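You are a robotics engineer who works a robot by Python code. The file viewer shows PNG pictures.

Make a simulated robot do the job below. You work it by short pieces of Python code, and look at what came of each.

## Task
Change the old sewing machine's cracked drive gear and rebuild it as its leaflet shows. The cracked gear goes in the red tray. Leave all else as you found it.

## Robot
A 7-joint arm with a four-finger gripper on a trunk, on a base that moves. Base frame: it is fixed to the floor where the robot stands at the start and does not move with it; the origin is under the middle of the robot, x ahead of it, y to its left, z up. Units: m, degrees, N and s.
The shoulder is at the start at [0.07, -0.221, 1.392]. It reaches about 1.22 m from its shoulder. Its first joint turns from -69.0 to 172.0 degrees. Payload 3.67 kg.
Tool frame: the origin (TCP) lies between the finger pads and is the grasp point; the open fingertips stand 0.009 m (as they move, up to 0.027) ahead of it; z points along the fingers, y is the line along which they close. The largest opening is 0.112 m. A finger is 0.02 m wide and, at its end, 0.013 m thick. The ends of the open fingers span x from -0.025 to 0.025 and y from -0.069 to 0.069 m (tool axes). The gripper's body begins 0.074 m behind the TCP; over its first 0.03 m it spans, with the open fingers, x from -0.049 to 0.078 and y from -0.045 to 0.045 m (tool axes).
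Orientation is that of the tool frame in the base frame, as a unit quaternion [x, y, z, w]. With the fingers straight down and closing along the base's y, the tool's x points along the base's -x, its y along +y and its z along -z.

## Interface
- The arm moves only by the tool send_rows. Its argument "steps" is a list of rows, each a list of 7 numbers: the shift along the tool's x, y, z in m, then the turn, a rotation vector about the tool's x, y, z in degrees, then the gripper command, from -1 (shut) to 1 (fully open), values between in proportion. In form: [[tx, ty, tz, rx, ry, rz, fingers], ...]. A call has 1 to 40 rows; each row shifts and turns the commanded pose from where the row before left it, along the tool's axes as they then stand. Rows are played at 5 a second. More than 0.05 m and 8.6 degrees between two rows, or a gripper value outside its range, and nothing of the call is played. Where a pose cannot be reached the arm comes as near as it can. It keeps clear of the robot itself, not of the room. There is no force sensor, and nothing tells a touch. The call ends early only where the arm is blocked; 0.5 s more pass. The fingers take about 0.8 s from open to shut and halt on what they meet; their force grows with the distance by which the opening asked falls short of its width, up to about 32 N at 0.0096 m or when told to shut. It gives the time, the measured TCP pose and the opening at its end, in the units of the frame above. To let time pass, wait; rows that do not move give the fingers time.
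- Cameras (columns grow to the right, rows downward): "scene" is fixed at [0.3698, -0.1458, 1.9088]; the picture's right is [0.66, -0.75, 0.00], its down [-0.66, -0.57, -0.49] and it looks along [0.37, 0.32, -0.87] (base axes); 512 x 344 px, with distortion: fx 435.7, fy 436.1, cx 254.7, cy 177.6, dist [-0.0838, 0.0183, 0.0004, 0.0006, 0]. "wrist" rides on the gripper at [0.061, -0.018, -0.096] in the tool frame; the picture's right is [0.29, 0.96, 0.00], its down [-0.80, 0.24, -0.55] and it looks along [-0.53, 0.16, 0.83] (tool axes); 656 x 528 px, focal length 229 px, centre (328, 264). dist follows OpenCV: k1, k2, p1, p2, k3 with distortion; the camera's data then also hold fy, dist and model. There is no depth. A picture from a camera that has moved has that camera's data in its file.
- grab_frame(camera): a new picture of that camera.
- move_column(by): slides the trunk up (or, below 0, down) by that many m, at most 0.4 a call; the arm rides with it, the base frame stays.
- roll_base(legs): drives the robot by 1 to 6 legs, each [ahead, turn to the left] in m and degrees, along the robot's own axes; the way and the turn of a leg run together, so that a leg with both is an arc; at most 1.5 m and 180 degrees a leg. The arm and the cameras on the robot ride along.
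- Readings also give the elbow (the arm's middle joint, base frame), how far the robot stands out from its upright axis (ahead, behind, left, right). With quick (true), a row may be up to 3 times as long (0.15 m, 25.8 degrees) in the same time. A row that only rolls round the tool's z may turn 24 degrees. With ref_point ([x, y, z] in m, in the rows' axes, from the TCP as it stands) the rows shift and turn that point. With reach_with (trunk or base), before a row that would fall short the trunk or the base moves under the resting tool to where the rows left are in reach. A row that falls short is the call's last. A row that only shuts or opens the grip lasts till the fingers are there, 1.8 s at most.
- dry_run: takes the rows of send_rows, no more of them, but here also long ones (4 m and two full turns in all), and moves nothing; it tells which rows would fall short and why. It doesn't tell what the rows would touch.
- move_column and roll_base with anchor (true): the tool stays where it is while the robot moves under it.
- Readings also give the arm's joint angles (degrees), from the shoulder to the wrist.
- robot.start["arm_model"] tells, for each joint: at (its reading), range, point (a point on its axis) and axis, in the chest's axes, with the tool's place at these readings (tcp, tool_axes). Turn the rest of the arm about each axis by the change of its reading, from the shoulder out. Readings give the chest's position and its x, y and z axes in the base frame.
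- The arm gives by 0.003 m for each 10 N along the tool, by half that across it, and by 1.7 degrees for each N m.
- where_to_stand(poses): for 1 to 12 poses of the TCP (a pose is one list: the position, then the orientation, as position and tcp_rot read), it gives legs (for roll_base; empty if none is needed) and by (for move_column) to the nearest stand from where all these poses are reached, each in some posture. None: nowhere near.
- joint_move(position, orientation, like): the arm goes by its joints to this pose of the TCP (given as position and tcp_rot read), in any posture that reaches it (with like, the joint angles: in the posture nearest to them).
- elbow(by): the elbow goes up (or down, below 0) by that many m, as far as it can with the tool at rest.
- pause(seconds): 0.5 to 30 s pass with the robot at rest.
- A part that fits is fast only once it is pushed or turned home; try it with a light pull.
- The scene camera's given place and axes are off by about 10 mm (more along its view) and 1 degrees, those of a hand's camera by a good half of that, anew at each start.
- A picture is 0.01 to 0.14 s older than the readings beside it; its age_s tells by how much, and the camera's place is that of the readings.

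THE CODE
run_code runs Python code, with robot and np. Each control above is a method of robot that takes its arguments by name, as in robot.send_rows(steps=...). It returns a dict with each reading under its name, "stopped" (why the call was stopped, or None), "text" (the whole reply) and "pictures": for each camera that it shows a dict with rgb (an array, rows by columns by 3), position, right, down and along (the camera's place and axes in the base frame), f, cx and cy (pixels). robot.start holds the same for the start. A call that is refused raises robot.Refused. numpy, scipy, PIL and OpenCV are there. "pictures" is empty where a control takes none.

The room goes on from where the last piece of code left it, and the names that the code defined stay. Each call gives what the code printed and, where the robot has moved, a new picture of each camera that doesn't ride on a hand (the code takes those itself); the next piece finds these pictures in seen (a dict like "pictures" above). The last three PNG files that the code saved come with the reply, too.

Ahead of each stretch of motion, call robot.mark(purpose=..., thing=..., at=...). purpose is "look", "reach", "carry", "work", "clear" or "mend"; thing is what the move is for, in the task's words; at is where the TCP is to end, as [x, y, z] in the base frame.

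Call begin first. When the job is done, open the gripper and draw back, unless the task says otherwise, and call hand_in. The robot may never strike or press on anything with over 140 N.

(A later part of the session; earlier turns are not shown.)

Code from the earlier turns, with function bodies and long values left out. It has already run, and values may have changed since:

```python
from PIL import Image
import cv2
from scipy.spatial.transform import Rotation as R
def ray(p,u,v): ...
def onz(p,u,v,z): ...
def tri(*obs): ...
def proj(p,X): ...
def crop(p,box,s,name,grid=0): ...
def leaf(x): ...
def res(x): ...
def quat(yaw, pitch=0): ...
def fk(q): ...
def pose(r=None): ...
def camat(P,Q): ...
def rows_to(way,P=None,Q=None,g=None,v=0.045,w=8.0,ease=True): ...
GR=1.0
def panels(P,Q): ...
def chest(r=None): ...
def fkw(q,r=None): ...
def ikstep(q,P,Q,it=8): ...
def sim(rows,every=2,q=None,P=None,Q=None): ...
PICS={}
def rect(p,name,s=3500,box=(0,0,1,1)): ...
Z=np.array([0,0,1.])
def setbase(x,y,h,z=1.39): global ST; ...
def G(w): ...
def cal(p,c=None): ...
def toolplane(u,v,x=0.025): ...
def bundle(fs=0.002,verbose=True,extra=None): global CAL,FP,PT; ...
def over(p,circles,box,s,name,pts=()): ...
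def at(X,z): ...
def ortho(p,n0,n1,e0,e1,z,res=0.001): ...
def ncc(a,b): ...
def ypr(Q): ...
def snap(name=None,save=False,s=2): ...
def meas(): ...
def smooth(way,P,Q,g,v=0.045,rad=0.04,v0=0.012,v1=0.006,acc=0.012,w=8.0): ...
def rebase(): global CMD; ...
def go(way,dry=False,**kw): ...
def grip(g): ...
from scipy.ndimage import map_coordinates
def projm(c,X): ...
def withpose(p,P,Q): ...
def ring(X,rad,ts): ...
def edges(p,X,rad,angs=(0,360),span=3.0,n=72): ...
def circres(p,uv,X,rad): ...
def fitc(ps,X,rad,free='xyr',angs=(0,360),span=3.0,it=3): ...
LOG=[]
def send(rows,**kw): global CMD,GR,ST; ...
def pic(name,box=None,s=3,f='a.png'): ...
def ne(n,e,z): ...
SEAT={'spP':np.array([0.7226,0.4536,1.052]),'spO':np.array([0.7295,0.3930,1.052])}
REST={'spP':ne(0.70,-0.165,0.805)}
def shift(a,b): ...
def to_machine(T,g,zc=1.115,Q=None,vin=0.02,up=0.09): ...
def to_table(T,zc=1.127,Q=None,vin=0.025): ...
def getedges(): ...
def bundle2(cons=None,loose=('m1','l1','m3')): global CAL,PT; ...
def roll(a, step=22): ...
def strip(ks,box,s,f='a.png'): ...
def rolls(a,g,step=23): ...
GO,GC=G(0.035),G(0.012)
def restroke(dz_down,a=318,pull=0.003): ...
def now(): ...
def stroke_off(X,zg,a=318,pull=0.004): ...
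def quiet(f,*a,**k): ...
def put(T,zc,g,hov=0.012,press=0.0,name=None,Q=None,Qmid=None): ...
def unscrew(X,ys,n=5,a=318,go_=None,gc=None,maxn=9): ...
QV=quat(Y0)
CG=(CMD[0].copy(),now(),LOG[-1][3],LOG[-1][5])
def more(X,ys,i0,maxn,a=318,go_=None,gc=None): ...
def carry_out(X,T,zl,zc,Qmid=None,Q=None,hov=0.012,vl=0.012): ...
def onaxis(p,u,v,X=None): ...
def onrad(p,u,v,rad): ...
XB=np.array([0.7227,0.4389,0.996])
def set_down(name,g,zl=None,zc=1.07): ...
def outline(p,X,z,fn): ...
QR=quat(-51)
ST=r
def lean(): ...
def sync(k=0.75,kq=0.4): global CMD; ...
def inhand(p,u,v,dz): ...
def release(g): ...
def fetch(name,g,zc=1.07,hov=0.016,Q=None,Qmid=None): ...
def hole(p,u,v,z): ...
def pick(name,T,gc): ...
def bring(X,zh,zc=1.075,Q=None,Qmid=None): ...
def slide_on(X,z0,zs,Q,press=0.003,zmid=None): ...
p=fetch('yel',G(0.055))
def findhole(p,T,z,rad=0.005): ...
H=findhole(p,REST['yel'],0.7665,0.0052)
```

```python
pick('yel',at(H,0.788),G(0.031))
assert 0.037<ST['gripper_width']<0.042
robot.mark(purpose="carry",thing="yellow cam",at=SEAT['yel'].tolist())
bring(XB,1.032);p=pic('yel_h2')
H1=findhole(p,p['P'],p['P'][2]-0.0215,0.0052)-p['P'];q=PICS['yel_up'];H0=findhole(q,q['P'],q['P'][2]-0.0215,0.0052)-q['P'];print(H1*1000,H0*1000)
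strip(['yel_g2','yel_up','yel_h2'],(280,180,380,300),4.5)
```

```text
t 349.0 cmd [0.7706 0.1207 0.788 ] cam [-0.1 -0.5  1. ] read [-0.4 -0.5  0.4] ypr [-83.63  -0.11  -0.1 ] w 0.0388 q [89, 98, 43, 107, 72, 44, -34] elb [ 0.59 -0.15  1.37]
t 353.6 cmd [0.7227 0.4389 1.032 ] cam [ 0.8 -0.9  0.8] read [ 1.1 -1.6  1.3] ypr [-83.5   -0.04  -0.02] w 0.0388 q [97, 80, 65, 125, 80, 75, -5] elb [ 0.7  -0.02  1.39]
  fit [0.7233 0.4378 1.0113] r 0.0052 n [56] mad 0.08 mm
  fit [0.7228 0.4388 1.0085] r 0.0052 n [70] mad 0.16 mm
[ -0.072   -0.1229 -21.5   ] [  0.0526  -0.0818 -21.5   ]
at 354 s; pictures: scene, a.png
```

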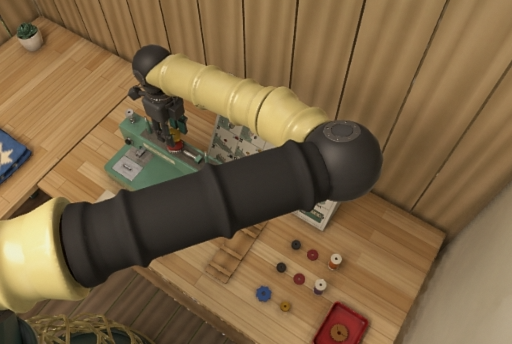

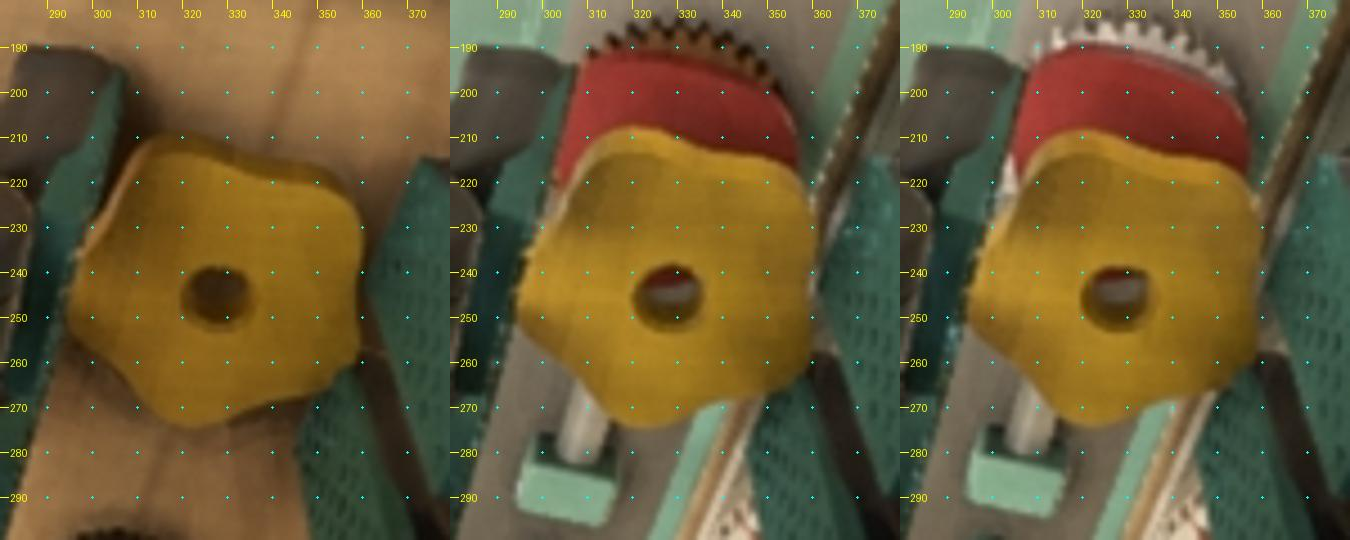

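```python
slide_on(XB,1.029,0.997,QV,zmid=1.013)
p=pic('yel_s');strip(['_mid','yel_g','yel_s'],(280,190,380,310),4.5)
```

```text
t 355.5 cmd [0.7227 0.4389 1.013 ] cam [-0.3  0.4 -0.3] read [ 0.6  0.4 -0.2] ypr [-83.5   -0.15  -0.05] w 0.0388 q [96, 80, 64, 124, 79, 72, -5] elb [ 0.7  -0.02  1.38]
t 356.3 cmd [0.7227 0.4389 0.994 ] cam [ 0.  -0.4  3.2] read [-0.3 -0.2  4.2] ypr [-83.56   0.02   0.2 ] w 0.0388 q [95, 79, 63, 123, 78, 71, -4] elb [ 0.7  -0.02  1.38]
seat z 0.9977222402558145 expected 0.997
at 356 s; pictures: scene, a.png
```

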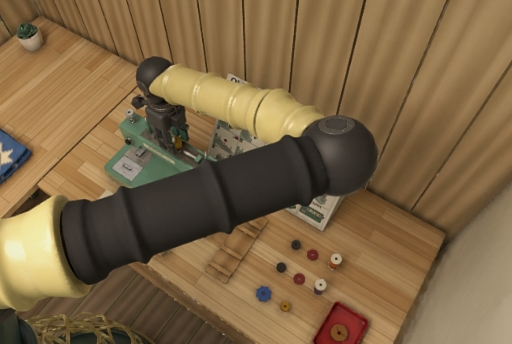

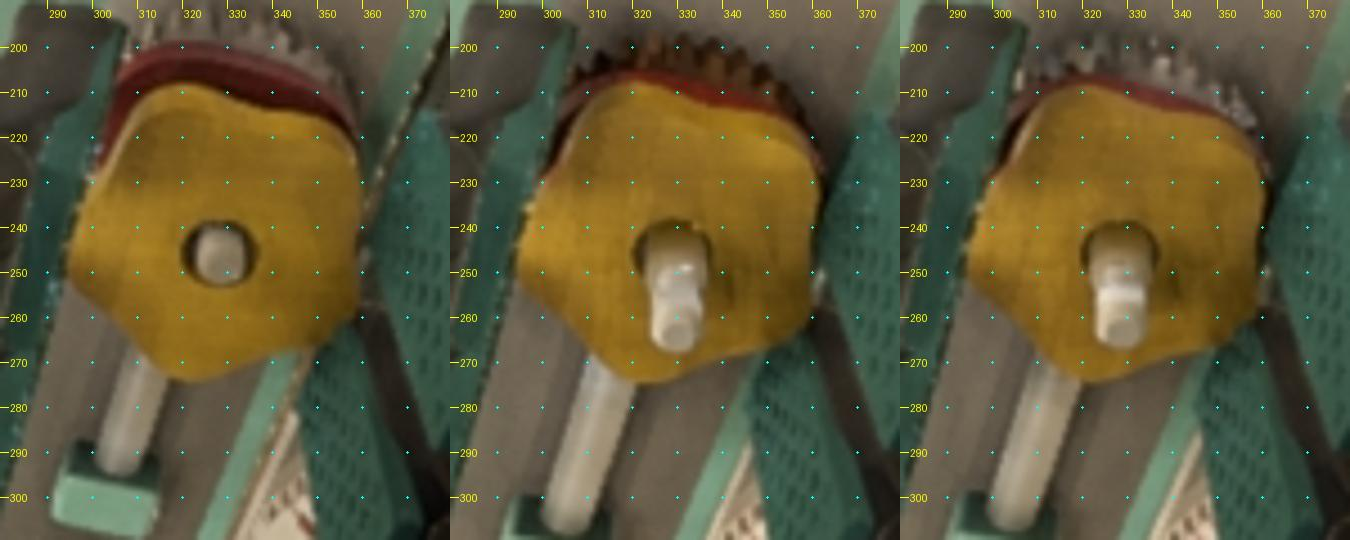

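```python
robot.mark(purpose="clear",thing="yellow cam",at=at(XB,1.07).tolist())
release(G(0.055))
robot.mark(purpose="reach",thing="blue cam",at=REST['blue'].tolist())
p=fetch('blue',G(0.055))
H=findhole(p,REST['blue'],0.7665,0.0052);print(H,REST['blue'])
assert np.linalg.norm((H-REST['blue'])[:2])<0.003
pick('blue',at(H,0.788),G(0.031))
assert 0.037<ST['gripper_width']<0.043
robot.mark(purpose="carry",thing="blue cam",at=SEAT['blue'].tolist())
bring(XB,1.032);p=pic('blue_h2')
H1=findhole(p,p['P'],p['P'][2]-0.0215,0.0052)-p['P'];q=PICS['k4'];H0=findhole(q,q['P'],q['P'][2]-0.0215,0.0052)-q['P'];print(H1*1000,H0*1000)
strip(['blue_g2','k4','blue_h2'],(280,180,380,300),4.5)
```

```text
t 357.2 cmd [0.7227 0.4389 0.9972] cam [ 0.5 -1.4 -1.8] read [ 0.4 -1.3 -1.7] ypr [-83.55  -0.07   0.18] w 0.0547 q [95, 79, 63, 123, 78, 71, -4] elb [ 0.7  -0.01  1.39]
t 361.3 cmd [0.6153 0.0408 0.804 ] cam [ 0.2  0.6 -2.5] read [-0.6  0.3 -2.5] ypr [-83.4   -0.11   0.17] w 0.0547 q [94, 120, 36, 121, 56, 50, -36] elb [ 0.41 -0.25  1.35]
lean 0.03
  fit [0.6142 0.0412 0.7665] r 0.0052 n [72] mad 0.26 mm
[0.6142 0.0412 0.7665] [0.6153 0.0408 0.788 ]
t 363.0 cmd [0.6142 0.0412 0.788 ] cam [ 1.1  0.2 -1.4] read [ 1.8 -0.3 -1.1] ypr [-83.5   -0.06   0.05] w 0.0386 q [95, 120, 34, 120, 56, 49, -36] elb [ 0.42 -0.24  1.34]
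t 367.4 cmd [0.7227 0.4389 1.032 ] cam [ 0.6 -0.   1.7] read [ 1.8 -1.   1.4] ypr [-83.49  -0.06   0.05] w 0.0386 q [94, 81, 68, 125, 80, 75, -5] elb [ 0.69 -0.02  1.39]
  fit [0.7238 0.4378 1.0117] r 0.0052 n [67] mad 0.09 mm
  fit [0.7232 0.4383 1.0085] r 0.0052 n [67] mad 0.25 mm
[  0.1784  -0.6832 -21.5   ] [  0.5266  -0.6163 -21.5   ]
at 367 s; pictures: scene, a.png
```

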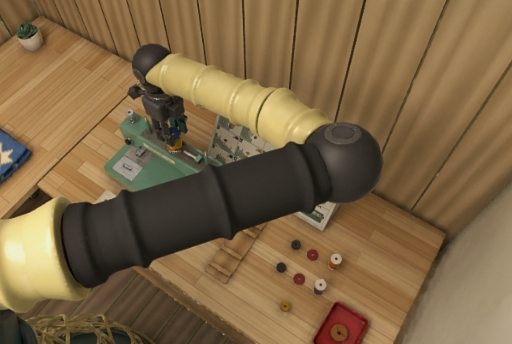

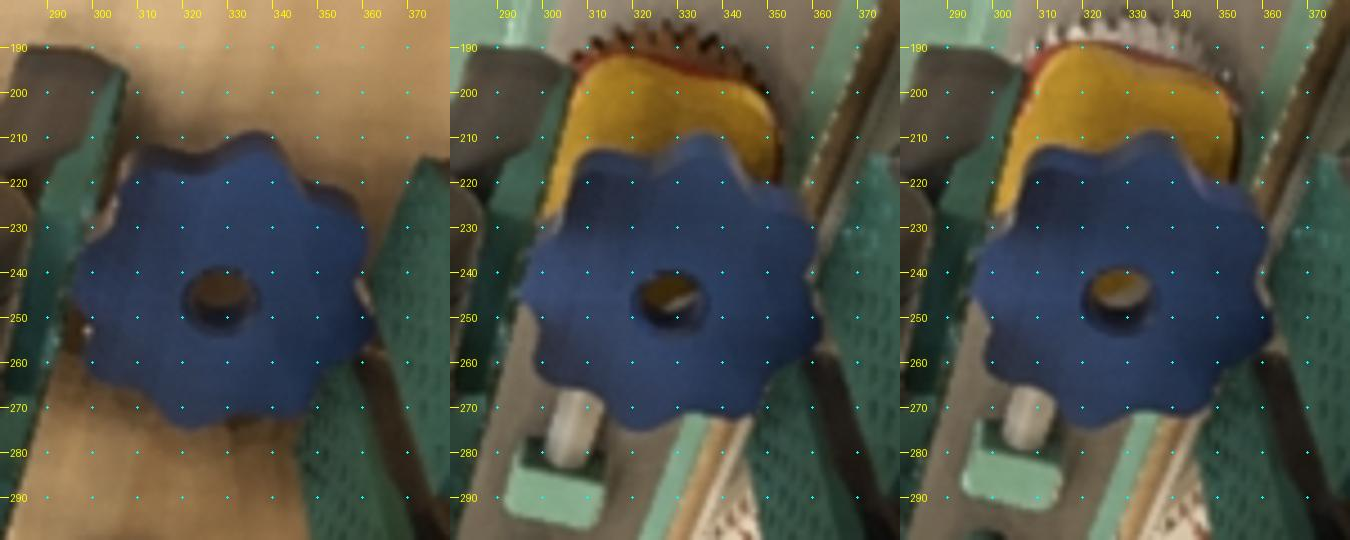

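```python
slide_on(XB+np.array([0,0.0003,0]),1.029,1.004,QV,zmid=1.016)
p=pic('blue_s');strip(['_mid','k3','blue_s'],(280,190,380,310),4.5)
```

```text
t 368.5 cmd [0.7227 0.4392 1.016 ] cam [ 0.9 -1.5 -1.1] read [ 1.4 -0.6  0.1] ypr [-83.43  -0.02   0.01] w 0.0386 q [93, 80, 67, 124, 79, 73, -5] elb [ 0.7  -0.02  1.38]
t 369.3 cmd [0.7227 0.4392 1.001 ] cam [-0.5 -0.6  2.7] read [-0.2 -0.4  2.5] ypr [-83.41   0.05   0.08] w 0.0386 q [92, 80, 66, 124, 78, 72, -5] elb [ 0.7  -0.02  1.38]
seat z 1.0035852926181392 expected 1.004
at 369 s; pictures: scene, a.png
```

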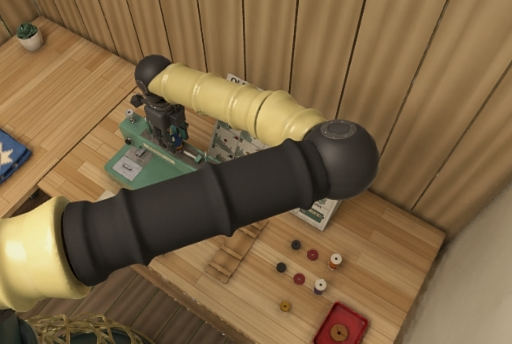

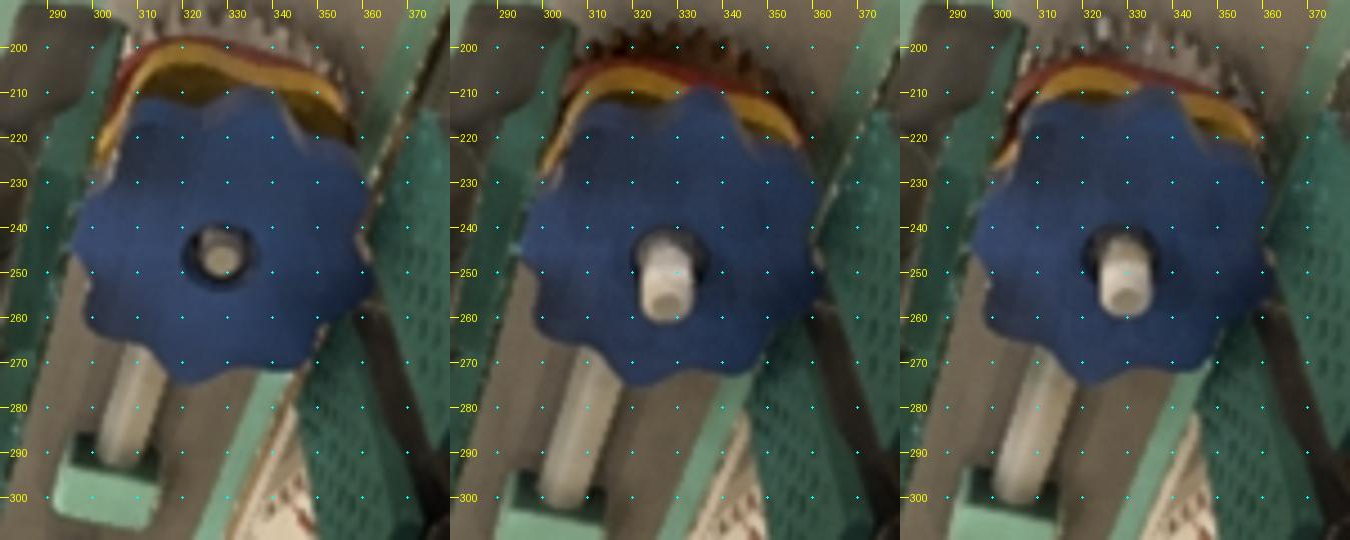

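```python
robot.mark(purpose="clear",thing="blue cam",at=at(XB,1.07).tolist())
release(G(0.055))
robot.mark(purpose="reach",thing="brass nut",at=REST['brass'].tolist())
p=fetch('brass',G(0.038))
H,_=fitc(p,at(REST['brass'],0.7705),0.0128,'xy',angs=(170,380));print(H,REST['brass'])
assert np.linalg.norm((H-REST['brass'])[:2])<0.003
pick('brass',at((H+REST['brass'])/2,0.790),GC)
assert 0.02<ST['gripper_width']<0.027
robot.mark(purpose="carry",thing="brass nut",at=SEAT['brass'].tolist())
XB=np.array([0.7229,0.4391,0.996]);YE=68
bring(XB,1.031,Q=quat(YE),Qmid=quat(5));p=pic('brass_h2');print([l for l in ST['text'].split('\n') if 'allow' in l])
strip(['brass_g2','u4b','brass_h2'],(280,180,380,300),4.5)
```

```text
t 370.0 cmd [0.7227 0.4392 1.0031] cam [ 0.6  0.7 -1.4] read [-1.3  1.3  0. ] ypr [-83.46   0.02   0.12] w 0.0548 q [92, 80, 66, 124, 78, 72, -4] elb [ 0.7  -0.01  1.38]
t 374.2 cmd [ 0.6245 -0.023   0.803 ] cam [-0.4 -0.8 -0.8] read [-0.1 -0.6 -1.1] ypr [-83.5   -0.11  -0.14] w 0.0384 q [92, 126, 41, 117, 62, 50, -48] elb [ 0.36 -0.26  1.35]
lean 0.06
  fit [ 0.6251 -0.0224  0.7705] r 0.0128 n [72] mad 0.16 mm
[ 0.6251 -0.0224  0.7705] [ 0.6245 -0.023   0.787 ]
t 375.5 cmd [ 0.6248 -0.0227  0.79  ] cam [-1.4  0.5 -0.8] read [-2.6  1.2 -0.6] ypr [-83.43   0.11   0.26] w 0.0218 q [93, 125, 38, 116, 61, 48, -47] elb [ 0.37 -0.26  1.35]
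t 381.8 cmd [0.7229 0.4391 1.031 ] cam [0.6 1.3 1.3] read [0.4 1.2 1.1] ypr [68.   -0.45 -0.01] w 0.0218 q [83, 81, 80, 125, 79, 76, -157] elb [ 0.69 -0.03  1.37]
["joints allow a turn about the tool's z of: [330.0, -10.0]"]
at 382 s; pictures: scene, a.png
```

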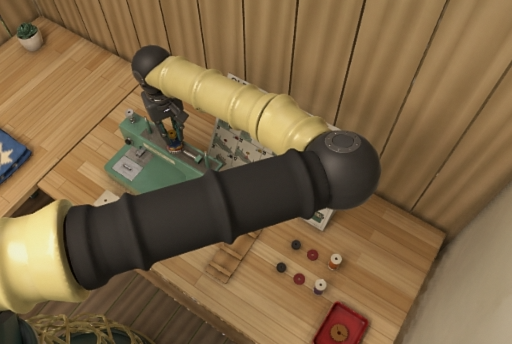

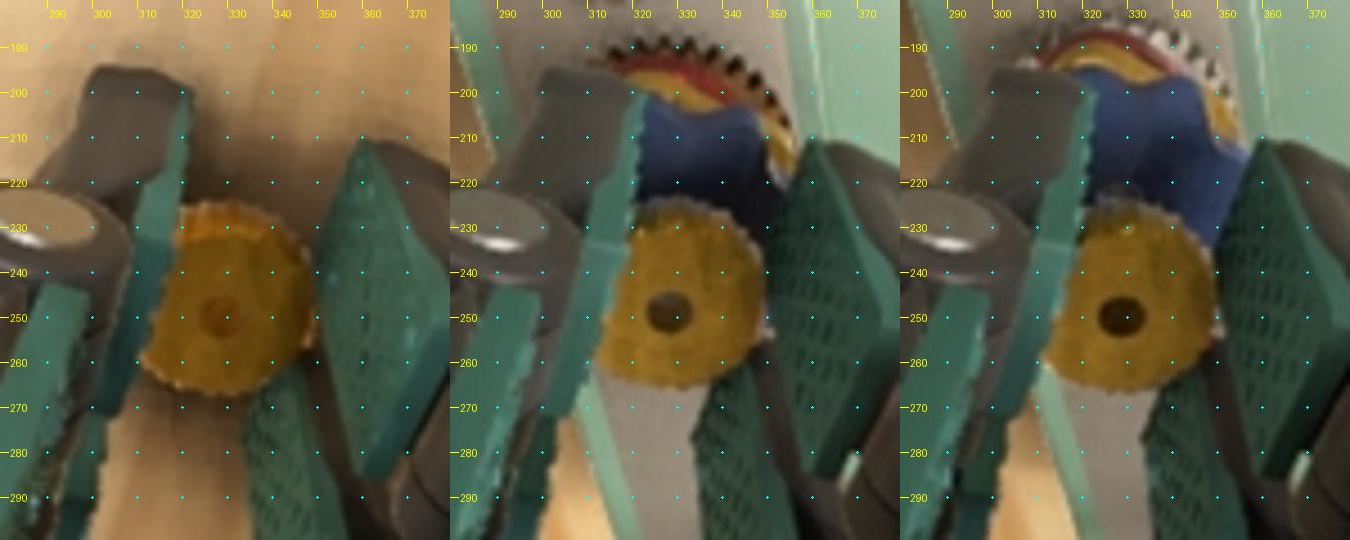

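```python
print(ypr(LOG[-1][5]),ypr(CMD[1]));sync(0.8,0.8)
QE=quat(YE)
go([(at(XB,1.029),QE,GR,0.004,0.001),(at(XB,1.0135),QE,GR,0.004)],v0=0.004,v1=0.003)
print(now());pic('brass_t');strip(['u3b','u4b','brass_t'],(280,190,380,290),4.5)
```

```text
[67.83 -0.41 -0.  ] [67.97 -0.17 -0.  ]
t 383.1 cmd [0.7229 0.4391 1.0135] cam [1.  0.1 4. ] read [1.  0.4 2.9] ypr [67.91 -0.17  0.19] w 0.0218 q [82, 81, 79, 124, 78, 75, -157] elb [ 0.69 -0.02  1.37]
[0.7239 0.4393 1.017 ]
at 383 s; pictures: scene, a.png
```

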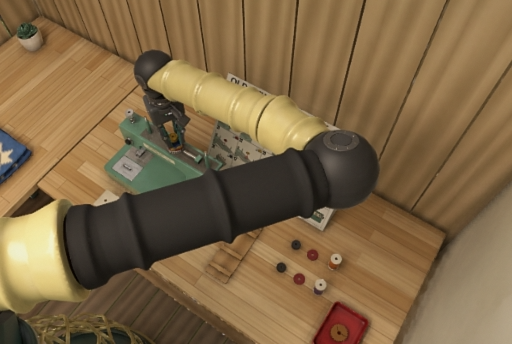

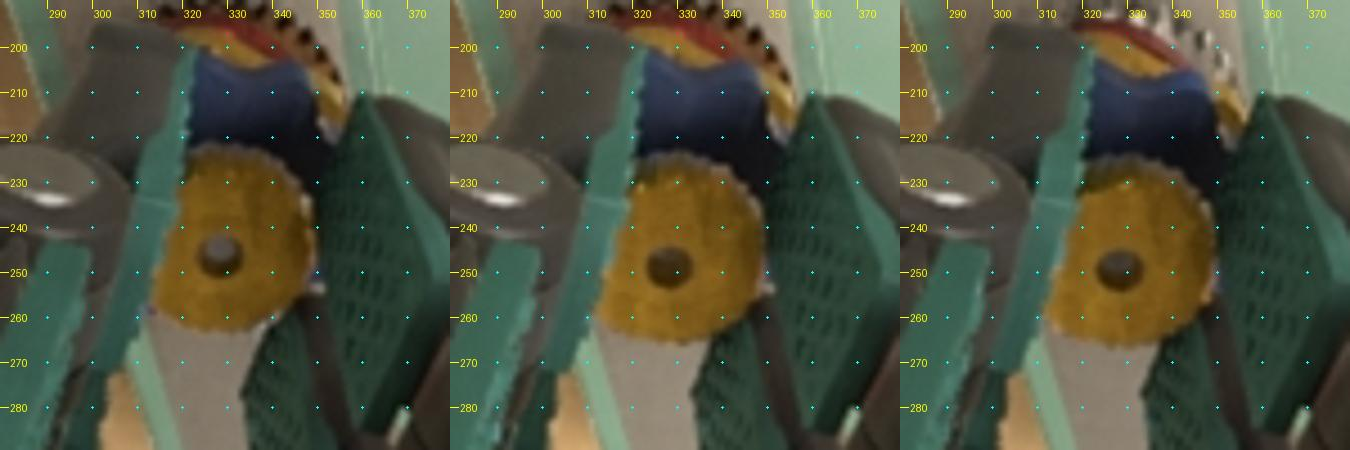

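```python
robot.mark(purpose="work",thing="brass nut",at=SEAT['brass'].tolist())
send(rolls(-318,GC));z1=now()[2];pic('v0b')
send([[0,0,-float(z1-CMD[0][2]+0.003),0,0,0,GC]]);z2=now()[2];pic('v0c');print(z1,z2)
strip(['brass_t','v0b','v0c','u4a'],(285,200,375,290),4)
```

```text
t 386.4 cmd [0.7229 0.4391 1.0135] cam [-0.5  0.8  1.5] read [0.6 0.8 3.8] ypr [110.48   0.05  -0.1 ] w 0.0218 q [81, 81, 81, 124, 78, 76, 161] elb [ 0.7  -0.02  1.36]
t 387.0 cmd [0.7229 0.4391 1.0192] cam [-0.4  0.8 -4.1] read [ 0.6  0.8 -1.9] ypr [110.46   0.07   0.01] w 0.0218 q [81, 81, 80, 124, 78, 76, 161] elb [ 0.7  -0.02  1.36]
1.0161583620103127 1.016164171358116
at 387 s; pictures: scene, a.png
```

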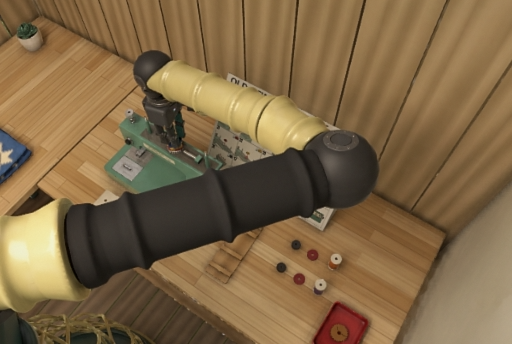

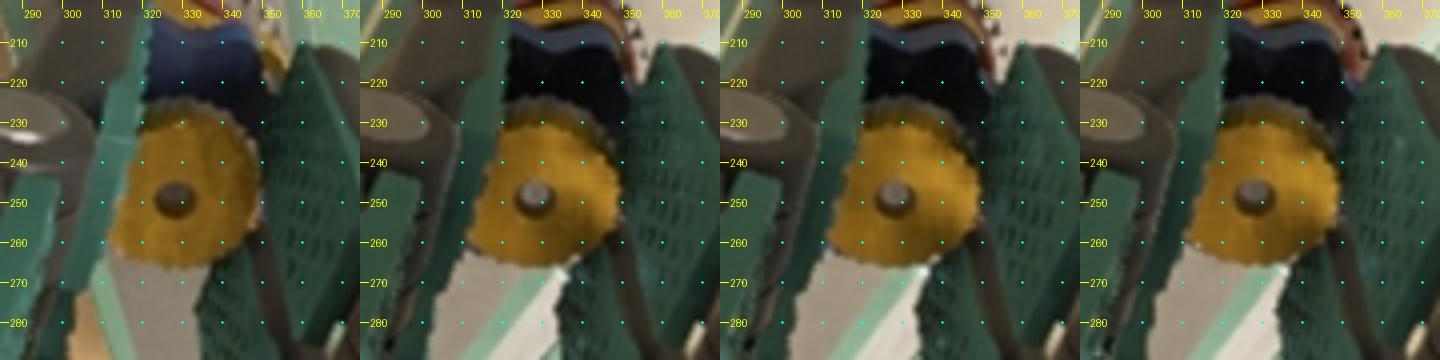

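```python
def yawlag():
    P,Q,Pm,Qm,Pr,Qr=LOG[-1];return np.round([(q*Q.inv()).as_rotvec(degrees=True)[2] for q in (Qm,Qr)],2)
def regrip(X,z,ye,back=318):
    d=CMD[0][2]-now()[2]
    quiet(send,([[0,0,float(np.clip(d,-0.004,0.004)),0,0,0,GC]] if abs(d)>0.0015 else [])+[[0,0,0,0,0,0,GO]]+rolls(back,GO));sync(0.8)
    T=at(X,z)
    rows=go([(T,quat(ye),GR,0.008)],dry=True,v0=0.006,v1=0.004) if np.linalg.norm(T-CMD[0])>0.0008 else []
    quiet(send,rows+[[0,0,0,0,0,0,GC]])
def knurl(a,b):
    f=lambda k:(lambda g:cv2.GaussianBlur(g,(0,0),0.7)-cv2.GaussianBlur(g,(0,0),2.5))(PICS[k]['rgb'].astype('f').mean(2))[220:236,320:345]
    return round(float(np.corrcoef(f(a).ravel(),f(b).ravel())[0,1]),2)
for i in (1,2,3):
    regrip(XB,1.017-0.0008*i,YE);z0=now()[2];l0=yawlag();pic('v%da'%i)
    quiet(send,[[0,0,0.001,0,0,0,GC]]+rolls(-318,GC));pic('v%db'%i)
    print(i+1,'z',round(z0,4),now(),'lag',l0,yawlag(),ST['gripper_width'],ST['joint angles'][6])
strip(['v1b','v2b','v3a','v3b','u0a'],(290,205,370,285),3.6)
```

```text
2 z 1.0161 [0.7228 0.4393 1.0151] lag [0.22 0.24] [ 0.03 -0.05] 0.022 161.3
3 z 1.0147 [0.723  0.4382 1.0135] lag [ 0.13 -0.02] [-0.11 -0.37] 0.0221 162.1
4 z 1.0141 [0.7234 0.4398 1.014 ] lag [0.01 0.08] [ 0.01 -0.05] 0.0218 162.0
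at 411 s; pictures: scene, a.png
```

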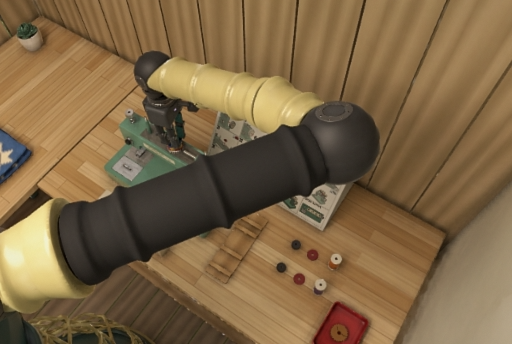

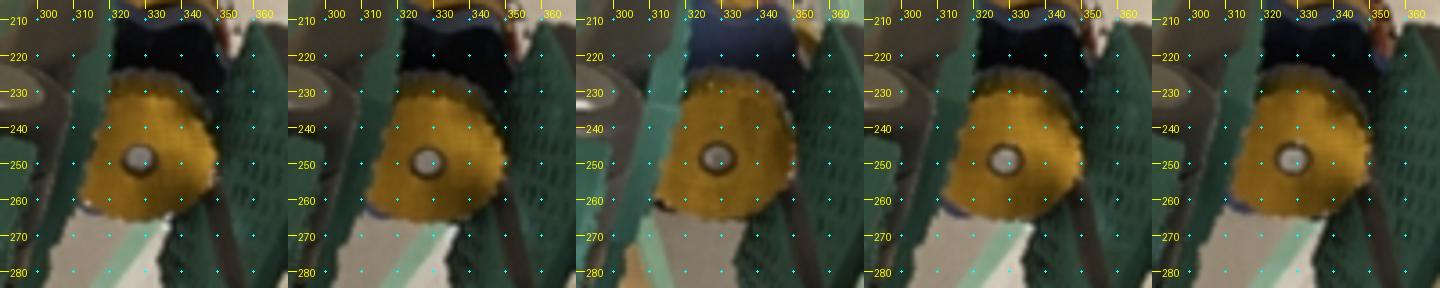

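```python
regrip(XB,1.0138,YE);pic('v4a');print(now(),yawlag())
def tighten(steps,thr=0.5):
    tot=0
    for a in steps:
        quiet(send,rolls(-a,GC,step=15));tot+=a;l=yawlag();print(tot,'lag',l,now(),ST['gripper_width'],ST['joint angles'][6])
        pic('tt%d'%tot)
        if l.mean()>thr: return tot
k=tighten([150,45,45]);print(k)
strip(['v4a']+[n for n in ('tt150','tt195','tt240') if n in PICS],(290,205,370,285),4.4)
```

```text
[0.7222 0.4385 1.0134] [-0.16 -0.27]
150 lag [-0.15 -0.13] [0.723  0.4397 1.0125] 0.022 -5.4
195 lag [-0.01 -0.02] [0.7224 0.4402 1.0125] 0.022 39.2
240 lag [-0.14 -0.09] [0.7227 0.44   1.0126] 0.0217 84.4
None
at 420 s; pictures: scene, a.png
```

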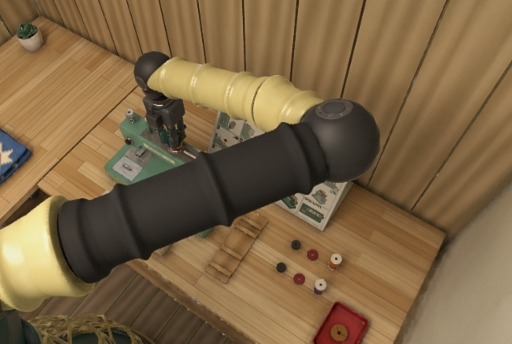

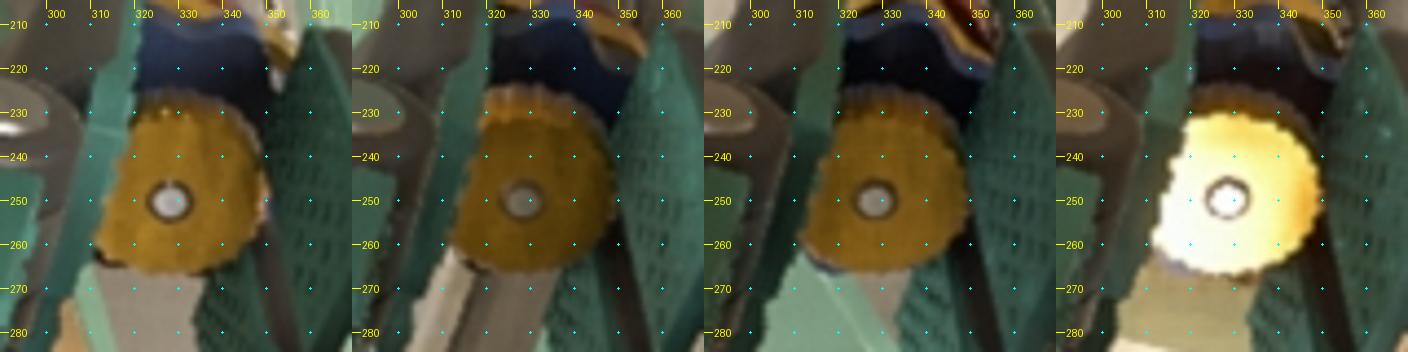

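```python
def knurlprof(k,rad=0.0125,dz=(-0.0195,-0.0275),ang=(-70,70)):
    p=PICS[k];c=cal(camat(np.zeros(3),R.identity()))
    ts=np.radians(np.arange(ang[0],ang[1],0.5));rows=[]
    for z in np.linspace(-dz[0],-dz[1],24):
        uv=projm(c,np.stack([rad*np.cos(ts),rad*np.sin(ts),z+0*ts],-1))
        rows.append(np.stack([map_coordinates(p['rgb'][...,j].astype('f'),[uv[:,1],uv[:,0]],order=3) for j in range(3)],-1))
    return np.array(rows)
def kn(ks,f='b.png',**kw):
    ims=[]
    for k in ks:
        g=knurlprof(k,**kw).mean(2);g=g-cv2.GaussianBlur(g,(0,0),sigmaX=12,sigmaY=0.01);g=np.clip(128+g/g.std()*50,0,255);ims+=[g,np.full((3,g.shape[1]),255)]
    a=np.vstack(ims).astype('uint8');Image.fromarray(a).resize((a.shape[1]*4,a.shape[0]*3)).save(f)
kn(['v3a','v3b','v4a','tt150','tt195','tt240'],dz=(-0.015,-0.031))
ims=[np.array(Image.fromarray((255*(PICS[k]['rgb'][215:275,305:355]/255.)**0.6).astype('uint8')).resize((350,420),Image.BICUBIC)) for k in ['v4a','tt150','tt195','tt240']]
Image.fromarray(np.hstack(ims)).save('a.png')
```

```text
at 420 s; pictures: b.png, a.png
```

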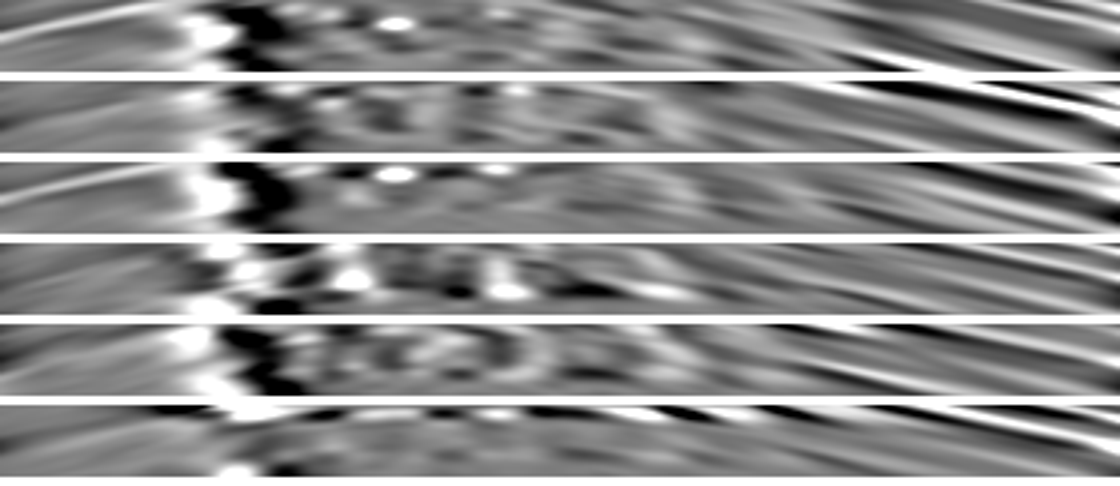

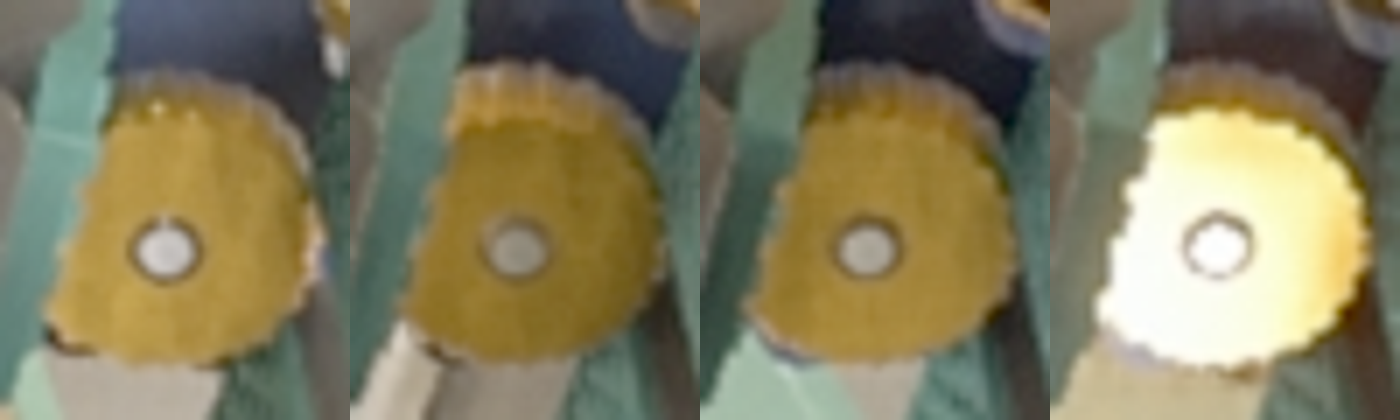

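```python
send(rolls(-6,GC));print(yawlag());pic('tt246')
def rotest(a,b,rr=(0.0105,0.0135),dz=0.0175,ang=(125,235)):
    c=cal(camat(np.zeros(3),R.identity()));out=[]
    for k in (a,b):
        ts=np.radians(np.arange(ang[0],ang[1],0.5));g=PICS[k]['rgb'].astype('f').mean(2);rows=[]
        for rad in np.linspace(rr[0],rr[1],10):
            uv=projm(c,np.stack([rad*np.cos(ts),rad*np.sin(ts),dz+0*ts],-1));rows.append(map_coordinates(g,[uv[:,1],uv[:,0]],order=3))
        g=np.array(rows).astype('f');out.append(g-cv2.GaussianBlur(g,(0,0),sigmaX=10,sigmaY=0.01))
    cs={s*0.5:round(float(np.corrcoef(out[0][:,20:-20].ravel(),out[1][:,20+s:out[1].shape[1]-20+s].ravel())[0,1]),2) for s in range(-16,17,2)};print(cs)
rotest('tt240','tt246')
ims=[np.array(Image.fromarray(PICS[k]['rgb'][215:275,305:355]).resize((500,600),Image.BICUBIC)) for k in ['tt240','tt246']]
Image.fromarray(np.hstack(ims)).save('a.png')
```

```text
t 420.7 cmd [0.7229 0.4391 1.0138] cam [-0.1  0.7 -1.4] read [-0.3  0.7 -1.3] ypr [-177.8    -0.17    0.01] w 0.0217 q [117, 77, 42, 124, 82, 69, 90] elb [ 0.7  -0.    1.41]
[0.2  0.29]
{-8.0: -0.46, -7.0: -0.41, -6.0: -0.27, -5.0: -0.07, -4.0: 0.18, -3.0: 0.45, -2.0: 0.68, -1.0: 0.82, 0.0: 0.83, 1.0: 0.7, 2.0: 0.46, 3.0: 0.14, 4.0: -0.17, 5.0: -0.42, 6.0: -0.57, 7.0: -0.61, 8.0: -0.56}
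at 421 s; pictures: scene, a.png
```

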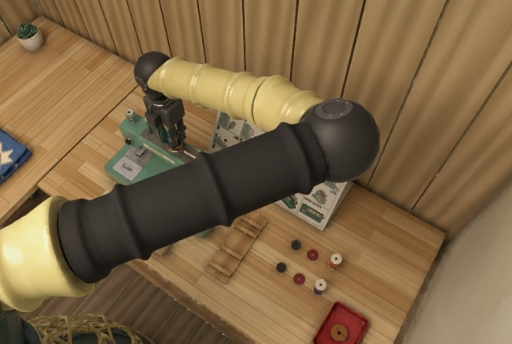

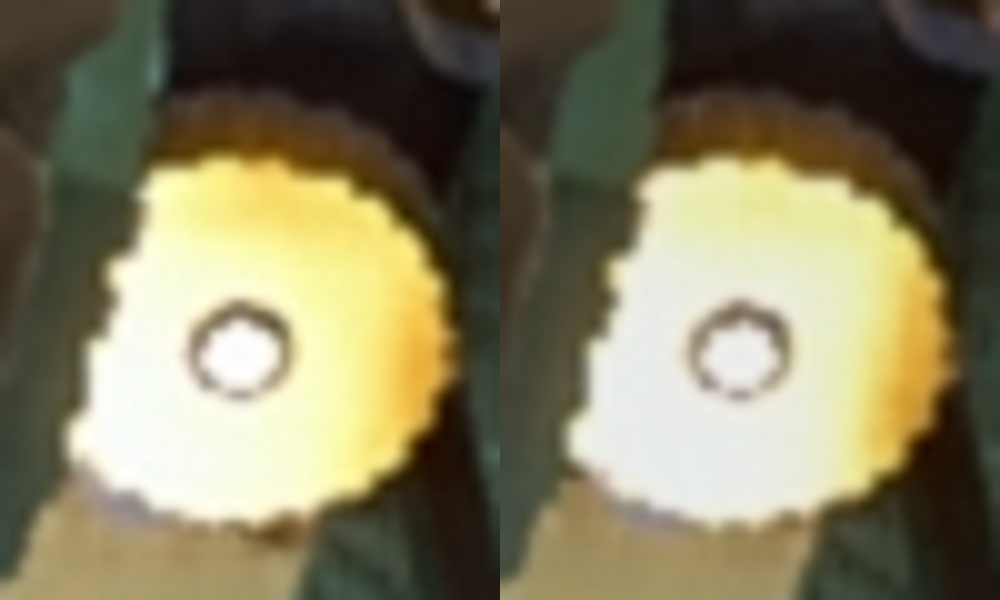

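```python
send(rolls(-45,GC,15));print(yawlag());pic('tA')
send(rolls(-6,GC));print(yawlag());pic('tB');rotest('tA','tB')
def pair(a,b):
    ims=[np.array(Image.fromarray((255*(PICS[k]['rgb'][215:275,305:355]/255.)**0.7).astype('uint8')).resize((450,540),Image.BICUBIC)) for k in (a,b)]
    Image.fromarray(np.hstack(ims)).save('a.png')
pair('tA','tB')
```

```text
t 421.6 cmd [0.7229 0.4391 1.0138] cam [ 0.1 -0.2 -1.1] read [-0.4  0.7 -1. ] ypr [137.16   0.1   -0.03] w 0.0219 q [117, 77, 42, 124, 82, 69, 135] elb [ 0.7  -0.    1.41]
[0.16 0.18]
t 422.4 cmd [0.7229 0.4391 1.0138] cam [-0.2  0.  -1.9] read [-0.4  0.7 -1. ] ypr [131.25   0.12   0.15] w 0.0215 q [117, 77, 42, 124, 82, 69, 141] elb [ 0.7  -0.    1.41]
[0.25 0.33]
{-8.0: -0.04, -7.0: 0.06, -6.0: 0.18, -5.0: 0.28, -4.0: 0.35, -3.0: 0.39, -2.0: 0.4, -1.0: 0.36, 0.0: 0.29, 1.0: 0.18, 2.0: 0.06, 3.0: -0.07, 4.0: -0.17, 5.0: -0.24, 6.0: -0.26, 7.0: -0.24, 8.0: -0.21}
at 422 s; pictures: scene, a.png
```

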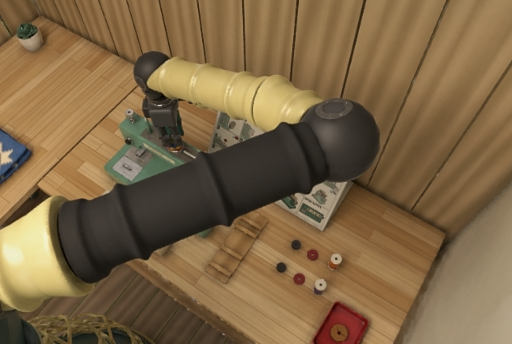

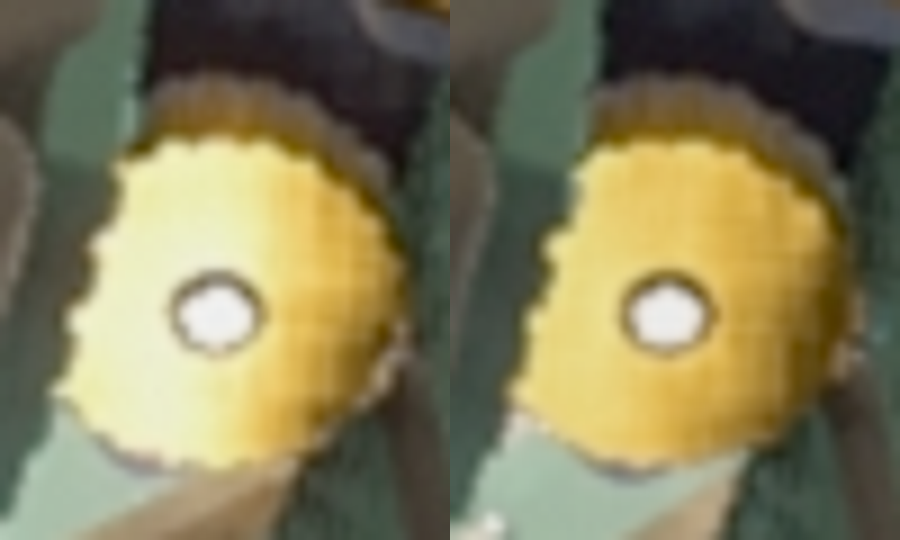

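```python
send(rolls(-21,GC,11));print(yawlag());pic('tC')
def studoff(k,c0=(328.3,249.5)):
    g=PICS[k]['rgb'].astype('f');
    G_=cv2.resize(g[235:265,313:343],None,fx=10,fy=10,interpolation=cv2.INTER_CUBIC)
    return np.clip(G_,0,255).astype('uint8')
Image.fromarray(np.hstack([cv2.resize(studoff(k),None,fx=1.2,fy=1.2) for k in ('u0a','tC','v3b','v2b')])).save('a.png')
strip(['u0a','tC'],(280,190,380,290),5,'b.png')
```

```text
t 423.2 cmd [0.7229 0.4391 1.0138] cam [-1.2  0.4 -1.2] read [-0.4  0.7 -0.7] ypr [110.52   0.05  -0.09] w 0.0238 q [115, 78, 44, 124, 82, 69, 162] elb [ 0.7  -0.01  1.41]
[0.52 0.62]
at 423 s; pictures: scene, a.png, b.png
```

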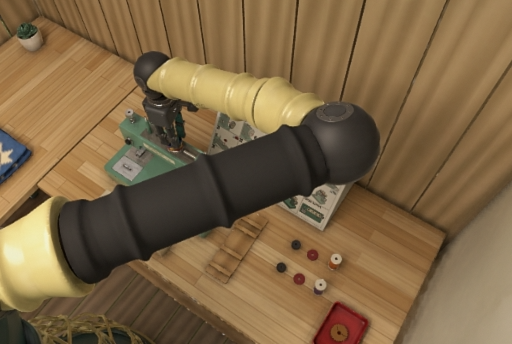

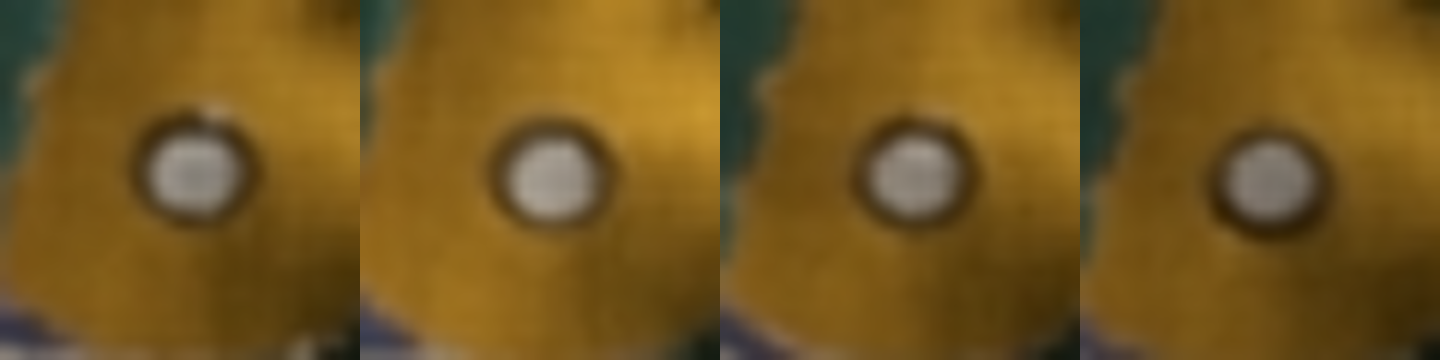

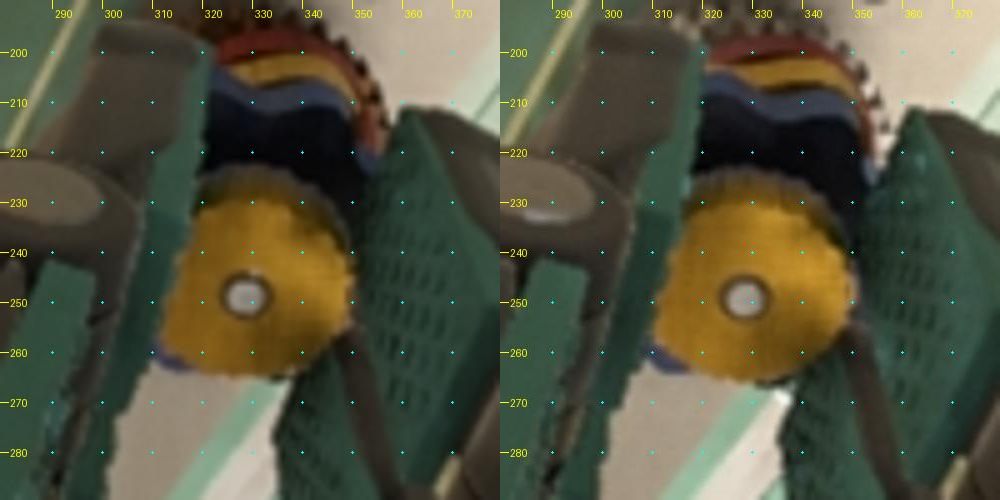

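```python
robot.mark(purpose="clear",thing="brass nut",at=at(XB,1.07).tolist())
grip(G(0.04));sync(0.6,0.2)
robot.mark(purpose="reach",thing="cover",at=REST['cov'].tolist())
go([(at(XB,1.075),quat(-225),G(0.045),0.03,0.025),(np.array([0.63,0.44,1.075]),quat(-165),G(0.06),None,0.04),(at(REST['cov'],0.945),QV,G(0.078),None,0.02),(at(REST['cov'],0.845),QV,G(0.078),0.025)],v1=0.008);sync(0.8,0.7);print(lean())
p=pic('c8');strip(['c7','c8'],(200,0,540,400),2)
```

```text
t 423.7 cmd [0.7229 0.4391 1.0138] cam [-0.2 -0.8 -0.4] read [-2.   0.5  0.3] ypr [109.97   0.08  -0.06] w 0.0394 q [115, 78, 44, 124, 82, 69, 162] elb [ 0.7  -0.01  1.41]
t 429.3 cmd [0.525  0.4472 0.845 ] cam [ 0.6 -0.7 -0.6] read [0.2 0.2 0.9] ypr [-83.63  -0.25  -0.01] w 0.0772 q [95, 57, 34, 133, 51, 53, 38] elb [0.76 0.17 1.37]
0.04
at 429 s; pictures: scene, a.png
```

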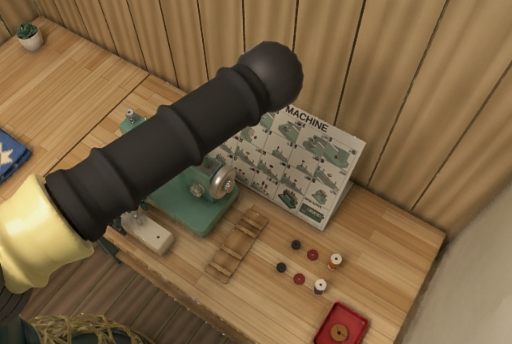

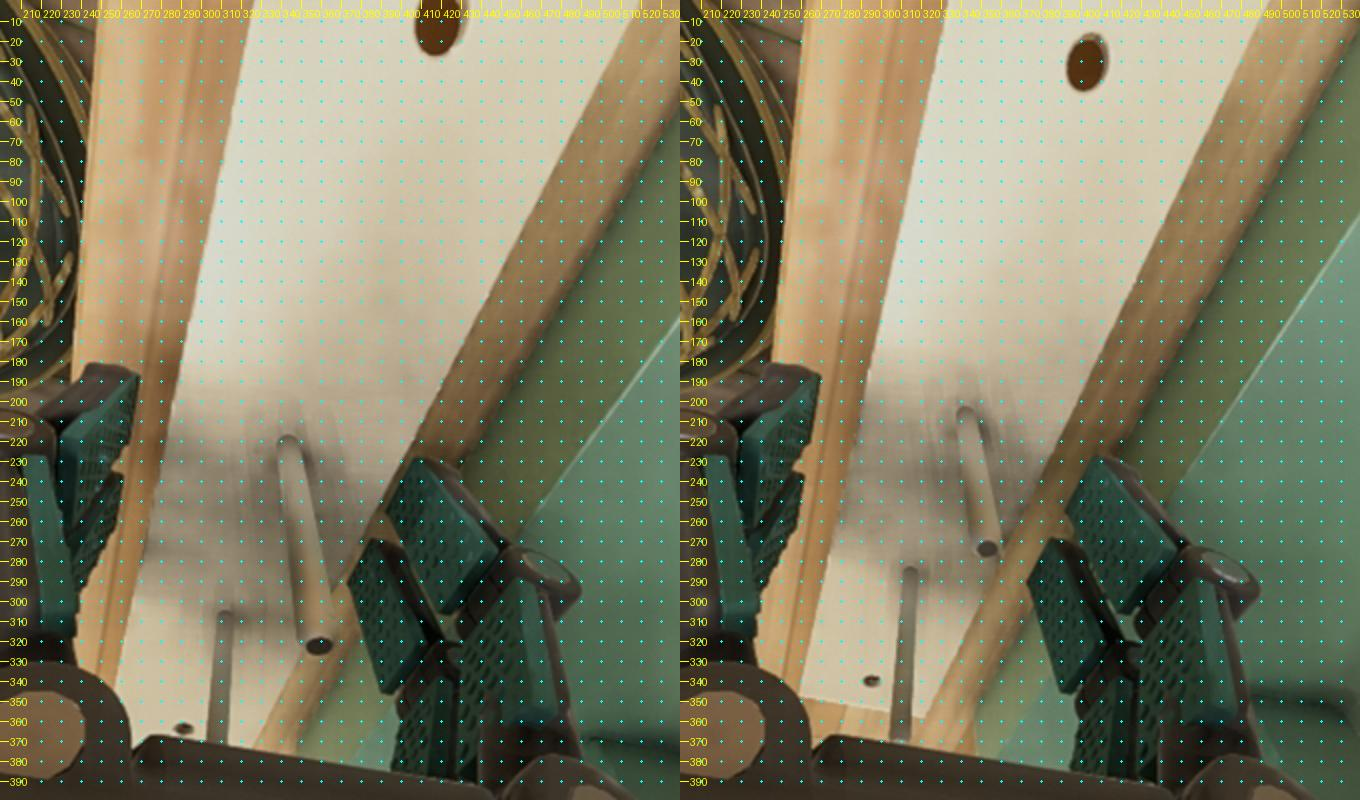

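```python
send(go([(REST['cov'],QV,G(0.072),0.009)],dry=True,v0=0.006,v1=0.004)+[[0,0,0,0,0,0,G(0.047)]]);pic('c9')
assert 0.055<ST['gripper_width']<0.061
robot.mark(purpose="carry",thing="cover",at=SEAT['cov'].tolist())
go([(REST['cov']+0.10*Z,QV,GR,0.025,0.04),(ne(0.67,0.35,1.099),QV,GR,0.035,0.03),(at(SEAT['cov'],1.099),QV,GR,0.025)],v0=0.005,v1=0.005);sync(0.8,0.6)
p=pic('c10');strip(['c4','c10'],(200,0,540,400),2)
def covfeat(k):
    p=withpose(PICS[k],np.zeros(3),QV)
    L,_=fitc(p,onz(cal(p),417,12,-0.005),0.0045,'xy',span=4);Rr=onz(cal(p),291,363.5,-0.005);Rr,_=fitc(p,Rr,0.0042,'xy',span=2.5)
    return L,Rr
for k in ('c2','c4','c10'): L,Rr=covfeat(k);print(k,(L+Rr)/2*1000,np.degrees(np.arctan2(*(L-Rr)[[1,0]])),np.linalg.norm(L-Rr))
print(now(),ypr(LOG[-1][3]),ypr(LOG[-1][5]),CG[1],ypr(CG[2]),ypr(CG[3]))
```

```text
t 430.7 cmd [0.525  0.4472 0.823 ] cam [-1.7 -0.9 -0.3] read [ 0.5 -0.4  0.7] ypr [-83.66   0.27  -0.07] w 0.0581 q [91, 56, 35, 131, 48, 51, 40] elb [0.77 0.17 1.36]
t 434.4 cmd [0.7238 0.4304 1.099 ] cam [ 0.2 -0.3 -0.5] read [-0.1 -0.7  1.3] ypr [-83.44   0.08   0.03] w 0.0581 q [133, 80, 35, 127, 88, 76, -7] elb [ 0.69 -0.03  1.44]
  fit [-0.0117  0.0984 -0.005 ] r 0.0045 n [50] mad 0.09 mm
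  fit [ 0.0114 -0.0983 -0.005 ] r 0.0042 n [60] mad 0.37 mm
c2 [-0.1867  0.0435 -5.    ] 96.70263167471022 0.19800590082641095
  fit [-0.0121  0.0984 -0.005 ] r 0.0045 n [52] mad 0.15 mm
  fit [ 0.0112 -0.0984 -0.005 ] r 0.0042 n [67] mad 0.28 mm
c4 [-0.4182 -0.0218 -5.    ] 96.75718206790044 0.19812335397664957
  fit [-0.012  0.098 -0.005] r 0.0045 n [50] mad 0.20 mm
  fit [ 0.0116 -0.0997 -0.005 ] r 0.0042 n [70] mad 0.45 mm
c10 [-0.1701 -0.8512 -5.    ] 96.79567799628546 0.19916562281296146
[0.7239 0.4299 1.0994] [-83.44   0.08   0.03] [-83.51  -0.01   0.16] [0.7246 0.4317 1.0132] [-83.67  -0.15   0.  ] [-83.68  -0.16  -0.01]
at 434 s; pictures: scene, a.png
```

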